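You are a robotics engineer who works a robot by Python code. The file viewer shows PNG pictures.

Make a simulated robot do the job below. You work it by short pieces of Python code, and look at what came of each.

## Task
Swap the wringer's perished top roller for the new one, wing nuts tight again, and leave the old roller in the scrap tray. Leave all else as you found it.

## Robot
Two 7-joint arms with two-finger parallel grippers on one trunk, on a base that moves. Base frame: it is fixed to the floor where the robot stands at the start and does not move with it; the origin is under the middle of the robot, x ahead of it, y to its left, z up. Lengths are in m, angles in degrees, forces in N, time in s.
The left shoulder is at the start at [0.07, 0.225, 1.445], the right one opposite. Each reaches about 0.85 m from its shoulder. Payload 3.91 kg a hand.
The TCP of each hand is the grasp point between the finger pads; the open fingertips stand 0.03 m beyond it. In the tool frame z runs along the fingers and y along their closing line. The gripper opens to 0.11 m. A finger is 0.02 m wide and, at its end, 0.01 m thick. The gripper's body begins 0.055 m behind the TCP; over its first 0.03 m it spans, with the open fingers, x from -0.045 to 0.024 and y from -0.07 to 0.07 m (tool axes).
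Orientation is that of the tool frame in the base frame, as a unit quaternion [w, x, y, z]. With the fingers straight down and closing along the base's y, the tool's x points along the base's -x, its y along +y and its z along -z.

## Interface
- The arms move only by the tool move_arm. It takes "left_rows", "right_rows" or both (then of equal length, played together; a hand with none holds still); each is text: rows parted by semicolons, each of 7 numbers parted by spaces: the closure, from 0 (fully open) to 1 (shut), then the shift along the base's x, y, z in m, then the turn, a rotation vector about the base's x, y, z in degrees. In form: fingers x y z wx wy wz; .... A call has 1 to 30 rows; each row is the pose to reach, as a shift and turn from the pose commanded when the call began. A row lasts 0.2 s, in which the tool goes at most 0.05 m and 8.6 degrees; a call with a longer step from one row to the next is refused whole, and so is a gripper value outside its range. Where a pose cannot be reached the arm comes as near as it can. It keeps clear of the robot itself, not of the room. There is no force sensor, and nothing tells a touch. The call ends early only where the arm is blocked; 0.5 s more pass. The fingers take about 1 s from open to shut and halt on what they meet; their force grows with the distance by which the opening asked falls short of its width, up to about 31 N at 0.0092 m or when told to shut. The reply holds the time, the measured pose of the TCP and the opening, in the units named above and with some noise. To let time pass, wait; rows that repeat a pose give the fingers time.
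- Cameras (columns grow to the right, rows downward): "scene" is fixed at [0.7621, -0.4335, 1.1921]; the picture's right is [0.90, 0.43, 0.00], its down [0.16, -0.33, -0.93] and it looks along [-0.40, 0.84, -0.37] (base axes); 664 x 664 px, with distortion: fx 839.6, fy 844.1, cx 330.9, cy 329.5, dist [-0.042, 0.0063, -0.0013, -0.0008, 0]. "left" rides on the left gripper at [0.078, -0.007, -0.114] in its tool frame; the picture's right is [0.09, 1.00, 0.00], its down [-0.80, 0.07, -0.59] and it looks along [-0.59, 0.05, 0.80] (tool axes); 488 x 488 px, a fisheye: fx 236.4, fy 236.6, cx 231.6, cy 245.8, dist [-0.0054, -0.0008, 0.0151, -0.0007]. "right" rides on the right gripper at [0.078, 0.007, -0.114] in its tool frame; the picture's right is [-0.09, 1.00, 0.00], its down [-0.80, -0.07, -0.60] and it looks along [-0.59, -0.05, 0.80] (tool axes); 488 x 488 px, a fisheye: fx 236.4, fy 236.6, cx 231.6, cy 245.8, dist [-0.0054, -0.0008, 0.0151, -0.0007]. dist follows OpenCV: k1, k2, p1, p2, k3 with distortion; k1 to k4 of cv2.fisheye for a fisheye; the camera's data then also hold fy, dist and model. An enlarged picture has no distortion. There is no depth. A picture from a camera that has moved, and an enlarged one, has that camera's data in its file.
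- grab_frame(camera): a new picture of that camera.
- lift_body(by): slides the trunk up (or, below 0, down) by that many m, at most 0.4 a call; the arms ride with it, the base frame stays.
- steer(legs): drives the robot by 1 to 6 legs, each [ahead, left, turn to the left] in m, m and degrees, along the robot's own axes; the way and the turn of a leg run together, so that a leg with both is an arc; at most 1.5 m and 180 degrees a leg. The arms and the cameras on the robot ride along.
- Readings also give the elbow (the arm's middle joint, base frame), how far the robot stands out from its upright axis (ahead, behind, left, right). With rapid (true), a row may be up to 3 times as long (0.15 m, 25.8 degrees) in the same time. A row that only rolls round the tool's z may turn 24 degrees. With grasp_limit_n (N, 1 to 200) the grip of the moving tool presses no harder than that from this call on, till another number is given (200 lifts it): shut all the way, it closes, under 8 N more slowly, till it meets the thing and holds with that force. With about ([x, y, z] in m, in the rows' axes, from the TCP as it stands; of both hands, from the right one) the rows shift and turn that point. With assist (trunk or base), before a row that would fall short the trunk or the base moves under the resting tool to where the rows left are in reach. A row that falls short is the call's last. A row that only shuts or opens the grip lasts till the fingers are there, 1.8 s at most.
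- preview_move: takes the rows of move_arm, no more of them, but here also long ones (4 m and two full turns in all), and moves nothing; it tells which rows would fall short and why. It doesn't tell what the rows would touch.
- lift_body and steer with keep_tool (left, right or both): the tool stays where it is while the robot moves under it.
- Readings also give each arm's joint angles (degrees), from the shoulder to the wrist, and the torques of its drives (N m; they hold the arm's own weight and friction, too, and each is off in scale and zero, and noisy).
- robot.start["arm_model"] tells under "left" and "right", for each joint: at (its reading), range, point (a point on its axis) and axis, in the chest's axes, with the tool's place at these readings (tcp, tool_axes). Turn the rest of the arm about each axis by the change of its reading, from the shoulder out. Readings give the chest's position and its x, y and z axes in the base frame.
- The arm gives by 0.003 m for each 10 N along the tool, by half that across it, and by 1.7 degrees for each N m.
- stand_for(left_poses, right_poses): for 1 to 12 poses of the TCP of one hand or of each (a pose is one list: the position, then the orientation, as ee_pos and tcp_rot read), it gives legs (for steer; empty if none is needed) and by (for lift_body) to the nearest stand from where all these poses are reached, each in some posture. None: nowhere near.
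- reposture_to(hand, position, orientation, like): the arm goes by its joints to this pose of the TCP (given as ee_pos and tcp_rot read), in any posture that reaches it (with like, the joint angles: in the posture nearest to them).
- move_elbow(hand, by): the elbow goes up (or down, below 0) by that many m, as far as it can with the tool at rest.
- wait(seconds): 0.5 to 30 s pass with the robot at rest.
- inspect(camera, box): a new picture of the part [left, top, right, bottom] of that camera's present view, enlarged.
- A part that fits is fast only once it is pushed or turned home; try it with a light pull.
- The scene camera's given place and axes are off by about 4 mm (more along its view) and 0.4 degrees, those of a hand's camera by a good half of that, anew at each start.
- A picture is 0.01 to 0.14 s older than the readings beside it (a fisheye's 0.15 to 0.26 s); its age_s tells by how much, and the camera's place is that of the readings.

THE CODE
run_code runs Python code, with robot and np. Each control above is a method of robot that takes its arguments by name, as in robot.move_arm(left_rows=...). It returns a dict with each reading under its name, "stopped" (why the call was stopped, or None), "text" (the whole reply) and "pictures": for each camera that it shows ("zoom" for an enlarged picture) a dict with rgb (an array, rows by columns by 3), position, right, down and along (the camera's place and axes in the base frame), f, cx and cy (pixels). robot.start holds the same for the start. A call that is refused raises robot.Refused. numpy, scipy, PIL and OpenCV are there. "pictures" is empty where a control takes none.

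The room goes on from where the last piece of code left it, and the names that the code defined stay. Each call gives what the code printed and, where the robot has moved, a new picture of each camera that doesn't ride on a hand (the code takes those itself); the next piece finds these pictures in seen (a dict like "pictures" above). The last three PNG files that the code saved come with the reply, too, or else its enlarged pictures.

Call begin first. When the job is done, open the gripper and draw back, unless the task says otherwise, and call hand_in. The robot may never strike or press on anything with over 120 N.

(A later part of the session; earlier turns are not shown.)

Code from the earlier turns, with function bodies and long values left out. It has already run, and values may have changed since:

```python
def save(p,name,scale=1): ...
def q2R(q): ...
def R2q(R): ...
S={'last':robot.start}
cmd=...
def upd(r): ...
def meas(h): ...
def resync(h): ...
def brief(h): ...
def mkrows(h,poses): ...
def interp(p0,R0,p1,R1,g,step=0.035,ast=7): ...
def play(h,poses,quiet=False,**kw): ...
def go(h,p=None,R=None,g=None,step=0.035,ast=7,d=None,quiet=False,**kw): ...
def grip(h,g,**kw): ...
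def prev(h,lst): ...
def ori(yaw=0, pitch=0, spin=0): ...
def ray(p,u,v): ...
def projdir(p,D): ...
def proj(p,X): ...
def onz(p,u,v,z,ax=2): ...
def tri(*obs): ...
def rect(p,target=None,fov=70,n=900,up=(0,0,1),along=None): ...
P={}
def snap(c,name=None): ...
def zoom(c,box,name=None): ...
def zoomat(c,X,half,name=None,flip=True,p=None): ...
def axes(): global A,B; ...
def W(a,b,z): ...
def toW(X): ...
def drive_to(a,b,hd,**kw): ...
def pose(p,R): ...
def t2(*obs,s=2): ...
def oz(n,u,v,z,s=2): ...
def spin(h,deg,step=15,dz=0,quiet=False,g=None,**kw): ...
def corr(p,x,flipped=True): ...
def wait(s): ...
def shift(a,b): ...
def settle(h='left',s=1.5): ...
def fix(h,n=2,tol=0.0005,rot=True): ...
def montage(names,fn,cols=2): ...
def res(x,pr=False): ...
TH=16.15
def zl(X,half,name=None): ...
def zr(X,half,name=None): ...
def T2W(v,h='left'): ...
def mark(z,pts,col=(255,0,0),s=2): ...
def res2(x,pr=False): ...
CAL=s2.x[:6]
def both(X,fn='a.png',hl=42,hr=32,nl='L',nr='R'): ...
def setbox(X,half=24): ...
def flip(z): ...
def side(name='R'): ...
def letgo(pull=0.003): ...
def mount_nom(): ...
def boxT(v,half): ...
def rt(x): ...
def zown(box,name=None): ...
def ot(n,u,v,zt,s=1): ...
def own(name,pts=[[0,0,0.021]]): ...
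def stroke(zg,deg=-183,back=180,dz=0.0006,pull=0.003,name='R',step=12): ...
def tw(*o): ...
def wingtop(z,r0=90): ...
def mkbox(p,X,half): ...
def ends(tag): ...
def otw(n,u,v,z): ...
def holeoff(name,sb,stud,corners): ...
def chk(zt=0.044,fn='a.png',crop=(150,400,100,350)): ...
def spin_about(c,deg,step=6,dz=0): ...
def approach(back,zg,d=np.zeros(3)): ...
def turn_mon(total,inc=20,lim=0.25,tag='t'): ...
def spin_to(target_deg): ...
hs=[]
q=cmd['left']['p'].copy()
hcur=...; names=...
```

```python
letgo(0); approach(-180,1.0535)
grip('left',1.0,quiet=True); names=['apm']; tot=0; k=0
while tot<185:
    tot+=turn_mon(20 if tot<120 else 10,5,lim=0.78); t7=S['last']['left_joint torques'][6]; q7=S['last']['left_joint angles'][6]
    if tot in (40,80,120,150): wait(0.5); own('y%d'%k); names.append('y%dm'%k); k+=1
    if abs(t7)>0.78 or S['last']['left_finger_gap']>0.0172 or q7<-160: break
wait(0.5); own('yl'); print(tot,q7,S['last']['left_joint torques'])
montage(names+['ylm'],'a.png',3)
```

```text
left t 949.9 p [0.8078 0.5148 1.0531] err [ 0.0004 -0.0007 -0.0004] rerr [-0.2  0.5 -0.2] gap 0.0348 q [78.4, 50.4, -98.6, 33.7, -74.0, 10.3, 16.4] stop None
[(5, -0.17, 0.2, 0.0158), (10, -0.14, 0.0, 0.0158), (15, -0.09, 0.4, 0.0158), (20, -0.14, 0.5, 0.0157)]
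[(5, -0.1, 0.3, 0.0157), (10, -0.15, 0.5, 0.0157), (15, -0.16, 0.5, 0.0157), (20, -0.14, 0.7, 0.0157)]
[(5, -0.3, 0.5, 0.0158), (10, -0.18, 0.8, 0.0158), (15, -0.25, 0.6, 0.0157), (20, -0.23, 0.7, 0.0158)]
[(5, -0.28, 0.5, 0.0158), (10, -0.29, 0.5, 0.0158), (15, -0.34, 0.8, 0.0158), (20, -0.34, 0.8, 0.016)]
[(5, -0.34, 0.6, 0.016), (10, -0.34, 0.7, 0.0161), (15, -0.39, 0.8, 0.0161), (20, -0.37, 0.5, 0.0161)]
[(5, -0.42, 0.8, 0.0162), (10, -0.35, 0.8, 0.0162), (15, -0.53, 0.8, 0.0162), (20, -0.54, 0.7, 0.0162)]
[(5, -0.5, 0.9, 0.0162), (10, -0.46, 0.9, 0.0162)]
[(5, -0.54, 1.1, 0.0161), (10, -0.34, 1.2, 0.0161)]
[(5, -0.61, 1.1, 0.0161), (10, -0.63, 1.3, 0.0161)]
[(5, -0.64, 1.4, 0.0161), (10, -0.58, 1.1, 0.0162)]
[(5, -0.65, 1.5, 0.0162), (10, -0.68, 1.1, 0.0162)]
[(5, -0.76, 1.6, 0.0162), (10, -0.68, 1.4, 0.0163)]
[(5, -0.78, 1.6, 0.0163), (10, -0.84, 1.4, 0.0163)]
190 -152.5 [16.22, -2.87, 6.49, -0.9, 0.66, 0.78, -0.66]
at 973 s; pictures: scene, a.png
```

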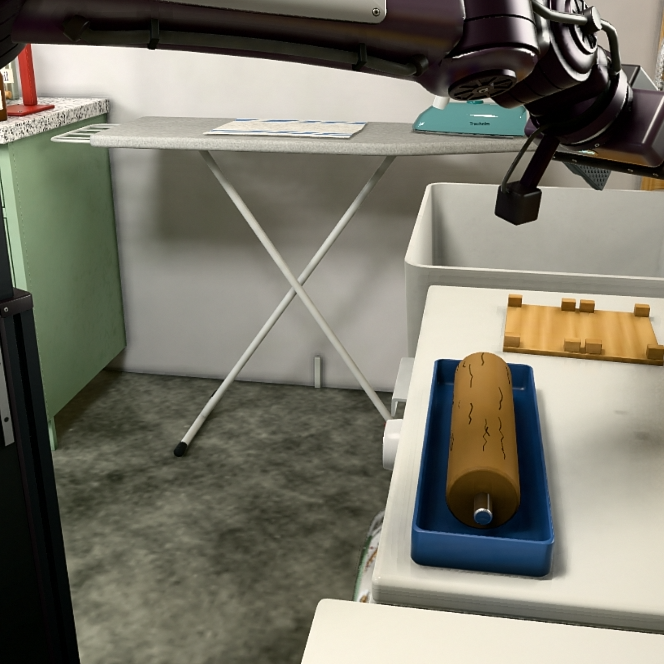

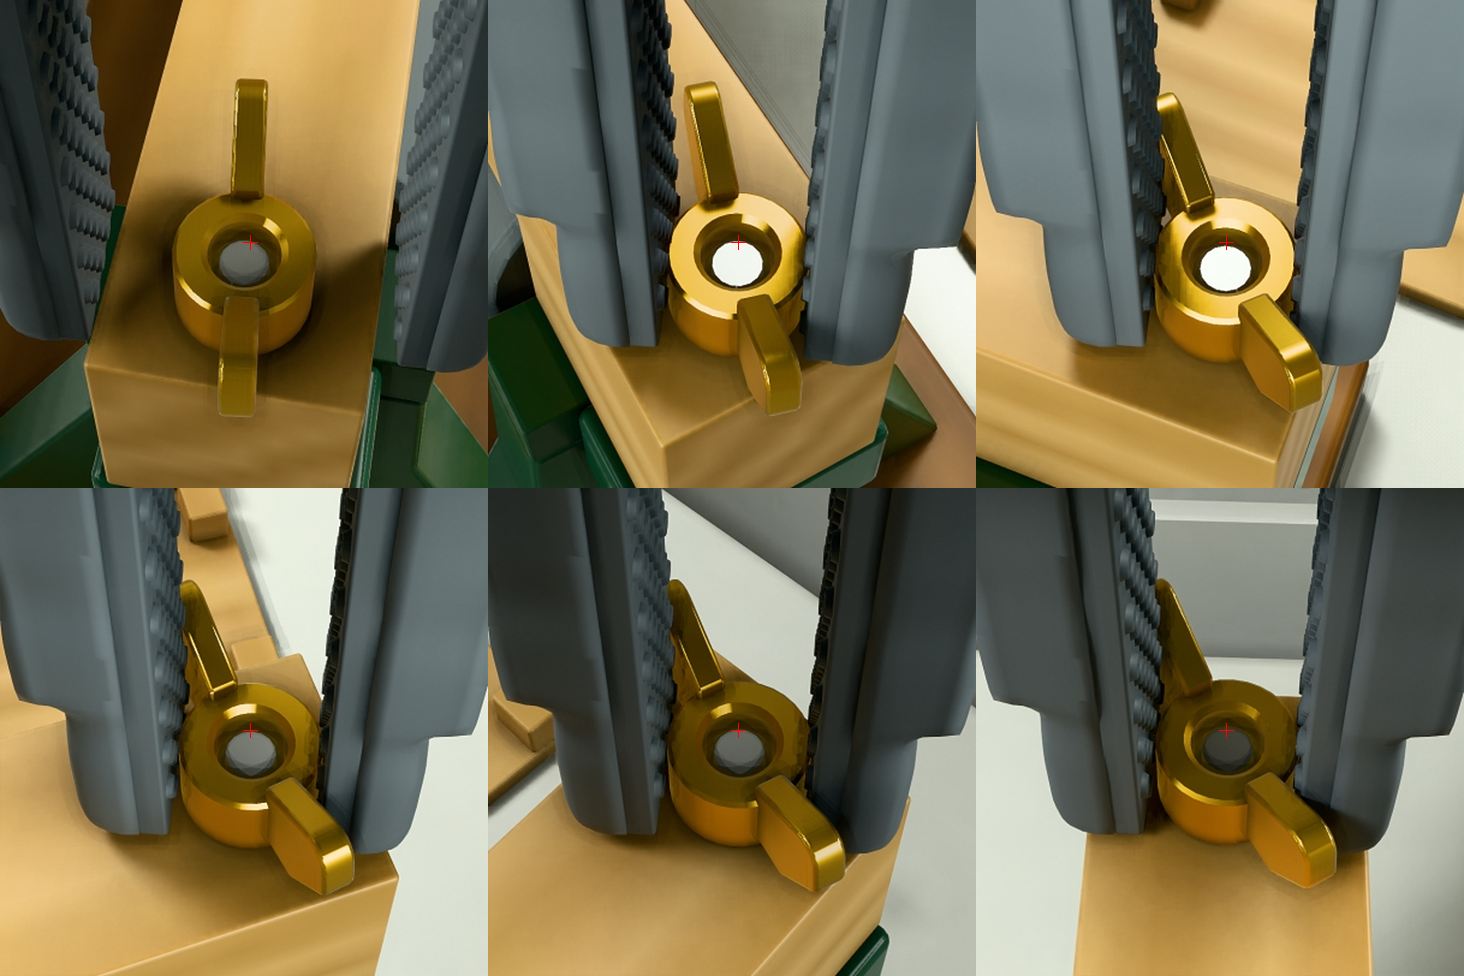

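```python
spin('left',-1.5,quiet=True); grip('left',0.8,quiet=True); grip('left',0.6,quiet=True)
go('left',d=[0,0,0.05],step=0.012,quiet=True); grip('left',0.0,quiet=True); wait(0.5); side('z2')
spin_to(90)
go('right',W(-0.2,-0.17,1.07),ori(TH+35,57)); wait(1)
p=snap('right'); BL=mkbox(p,W(0,0.13,1.0),24); BR=mkbox(p,W(0,-0.13,1.0),32)
montage(ends('fin'),'a.png')
go('right',W(-0.36,-0.42,1.12),ori(TH+15,35))
go('left',W(-0.10,0.08,1.13),ori(TH,15,45),step=0.03)
go('left',W(-0.17,0.03,1.15),ori(TH,42,0),step=0.03); wait(1.2)
p=corr(snap('left'),CAL,False); save(rect(p,W(-0.08,-0.03,0.92),fov=95),'b.png')
zl(W(0,0,0.96),85,'fin2'); save(P['fin2'],'c.png',2)
```

```text
left t 982.3 p [0.8078 0.5152 1.1048] err [ 0.0004 -0.0003  0.0013] rerr [-0.4  0.3 -0.1] gap 0.1098 q [86.4, 54.3, -102.4, 40.9, -78.3, 10.3, 13.6] stop None
right t 983.6 p [0.701  0.1662 1.0702] err [0.0001 0.0011 0.0002] rerr [-0.1 -0.1  0. ] gap 0.1102 q [27.5, 7.4, -58.5, 85.3, -22.4, -30.4, 31.8] stop None
right t 986.8 p [ 0.6171 -0.1181  1.1214] err [0.0004 0.0015 0.0014] rerr [ 0.2 -0.2  0. ] gap 0.1102 q [18.6, 40.3, -29.2, 121.9, -70.6, -42.8, 80.3] stop None
left t 989.3 p [0.728  0.4318 1.1314] err [ 0.0006 -0.0012  0.0014] rerr [-0.2  0.3  0.1] gap 0.1098 q [81.3, 82.2, -91.2, 99.9, -69.4, -12.8, 86.9] stop None
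left t 991.5 p [0.6732 0.3648 1.151 ] err [-0.0009 -0.0007  0.001 ] rerr [-0.3  0.1  0.2] gap 0.1098 q [75.4, 95.5, -96.7, 133.0, -44.6, -47.8, 136.2] stop None
at 993 s; pictures: scene, a.png, b.png, c.png
```

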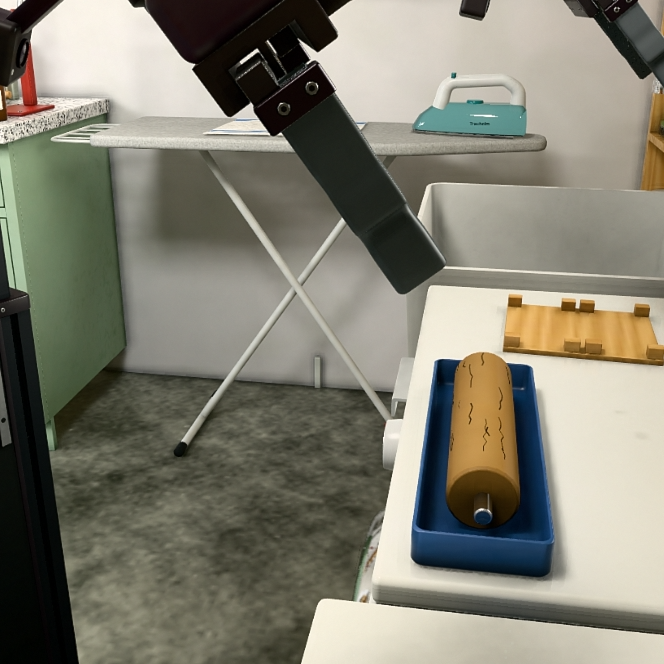

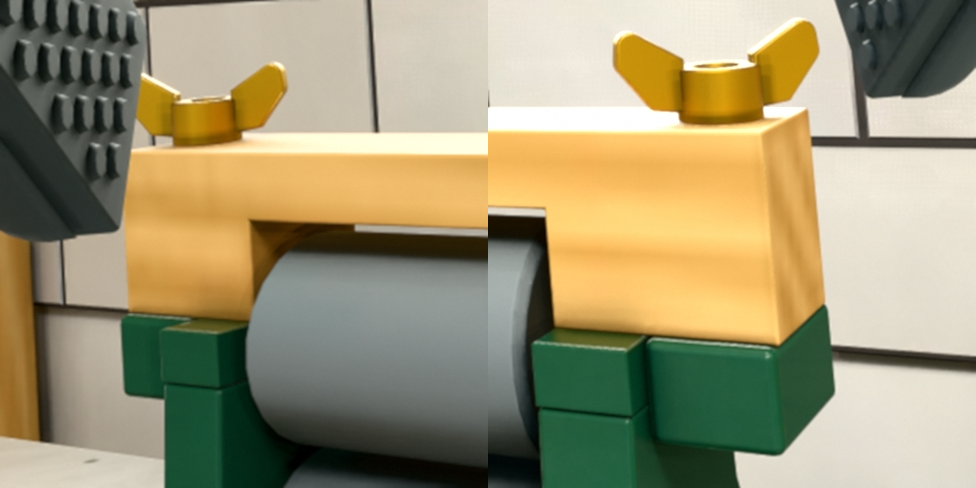

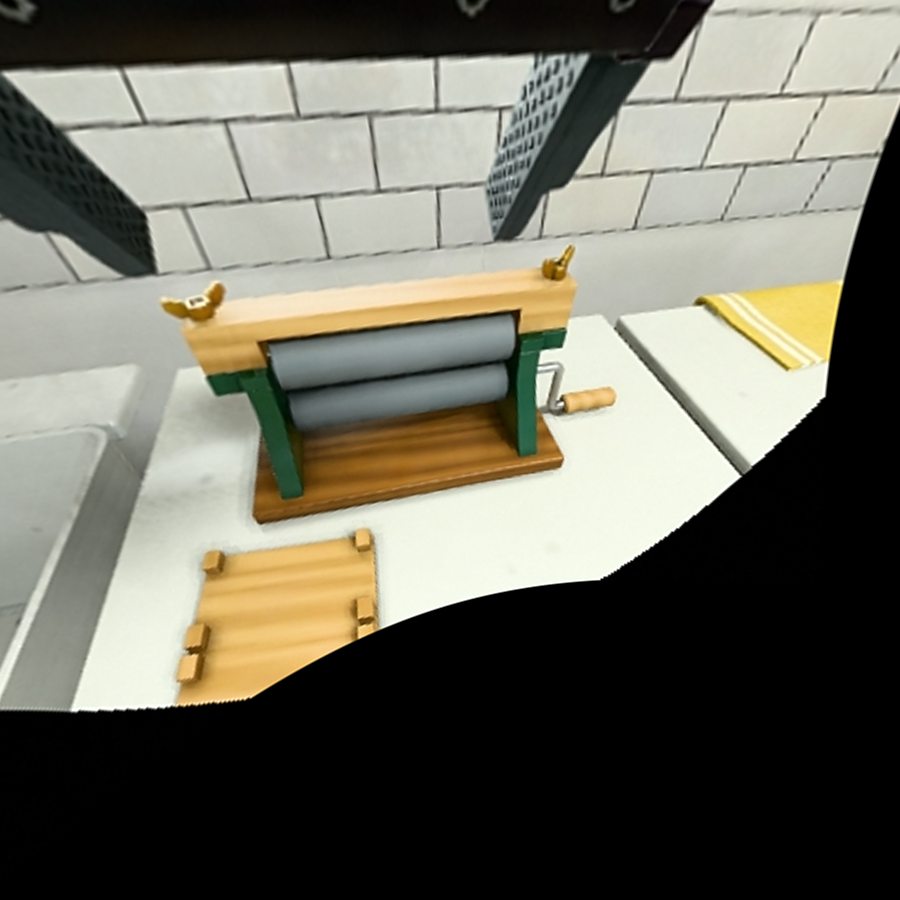

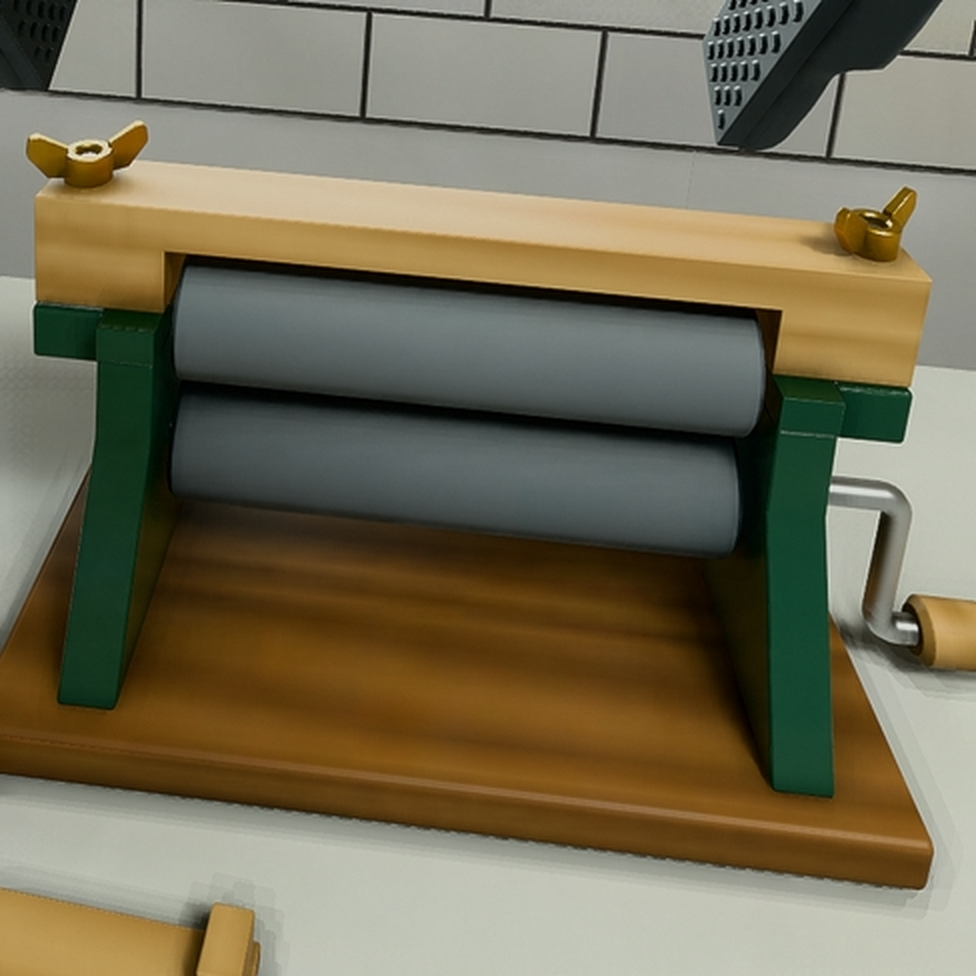

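```python
h=S['last']['robot x, y, heading'][2]
r=drive_to(-0.86,-0.13,h); wait(1.5)
p=corr(snap('left'),CAL,False); save(rect(p,W(-0.12,-0.05,0.92),fov=85),'b.png'); brief('left'); brief('right')
```

```text
robot [-0.8607 -0.1307  0.    ] -9.9 None [0.508, 0.265, 0.594, 0.488]
left t 996.1 p [0.5383 0.3314 1.1514] err [ 0.0015 -0.0015  0.0006] rerr [-0.   0.1  0. ] gap 0.1098 q [75.4, 95.5, -96.6, 133.0, -44.8, -47.8, 136.3] stop None
right t 996.1 p [ 0.4818 -0.1514  1.1203] err [ 0.0016  0.     -0.0005] rerr [-0.1  0.  -0.2] gap 0.1102 q [19.0, 40.0, -29.4, 121.4, -71.1, -42.9, 80.5] stop None
at 996 s; pictures: scene, b.png
```

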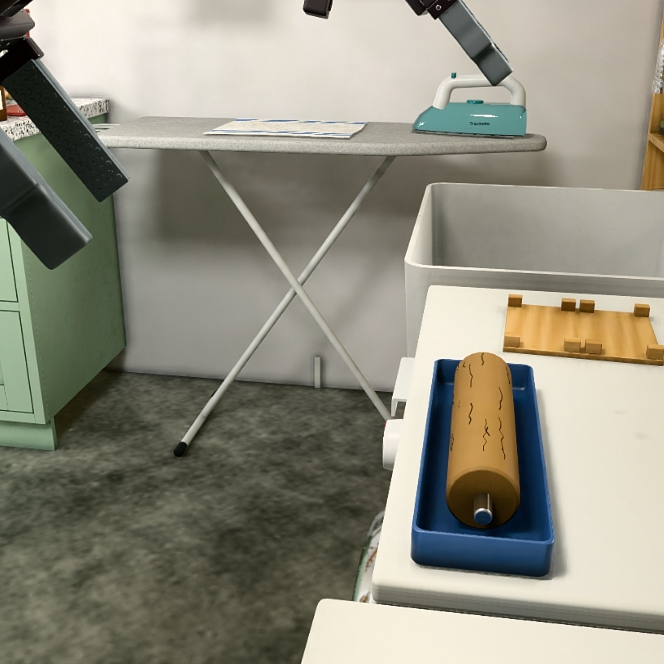

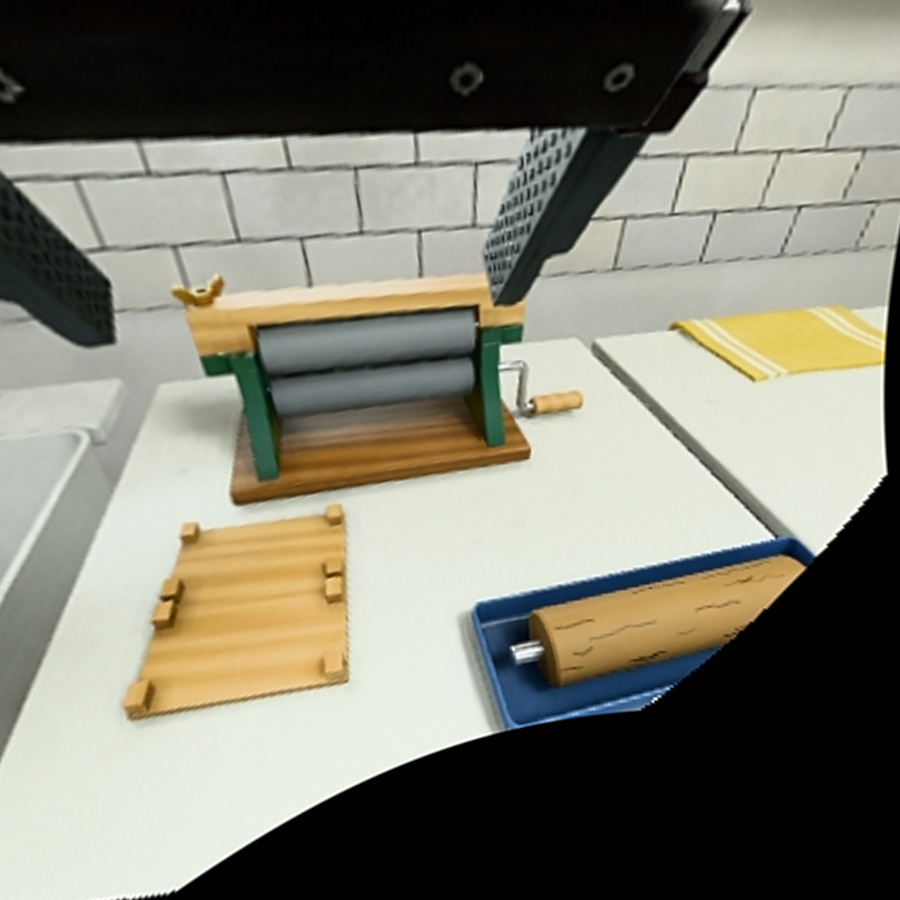

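Request:
hand_in()

```text
Handed in.
```

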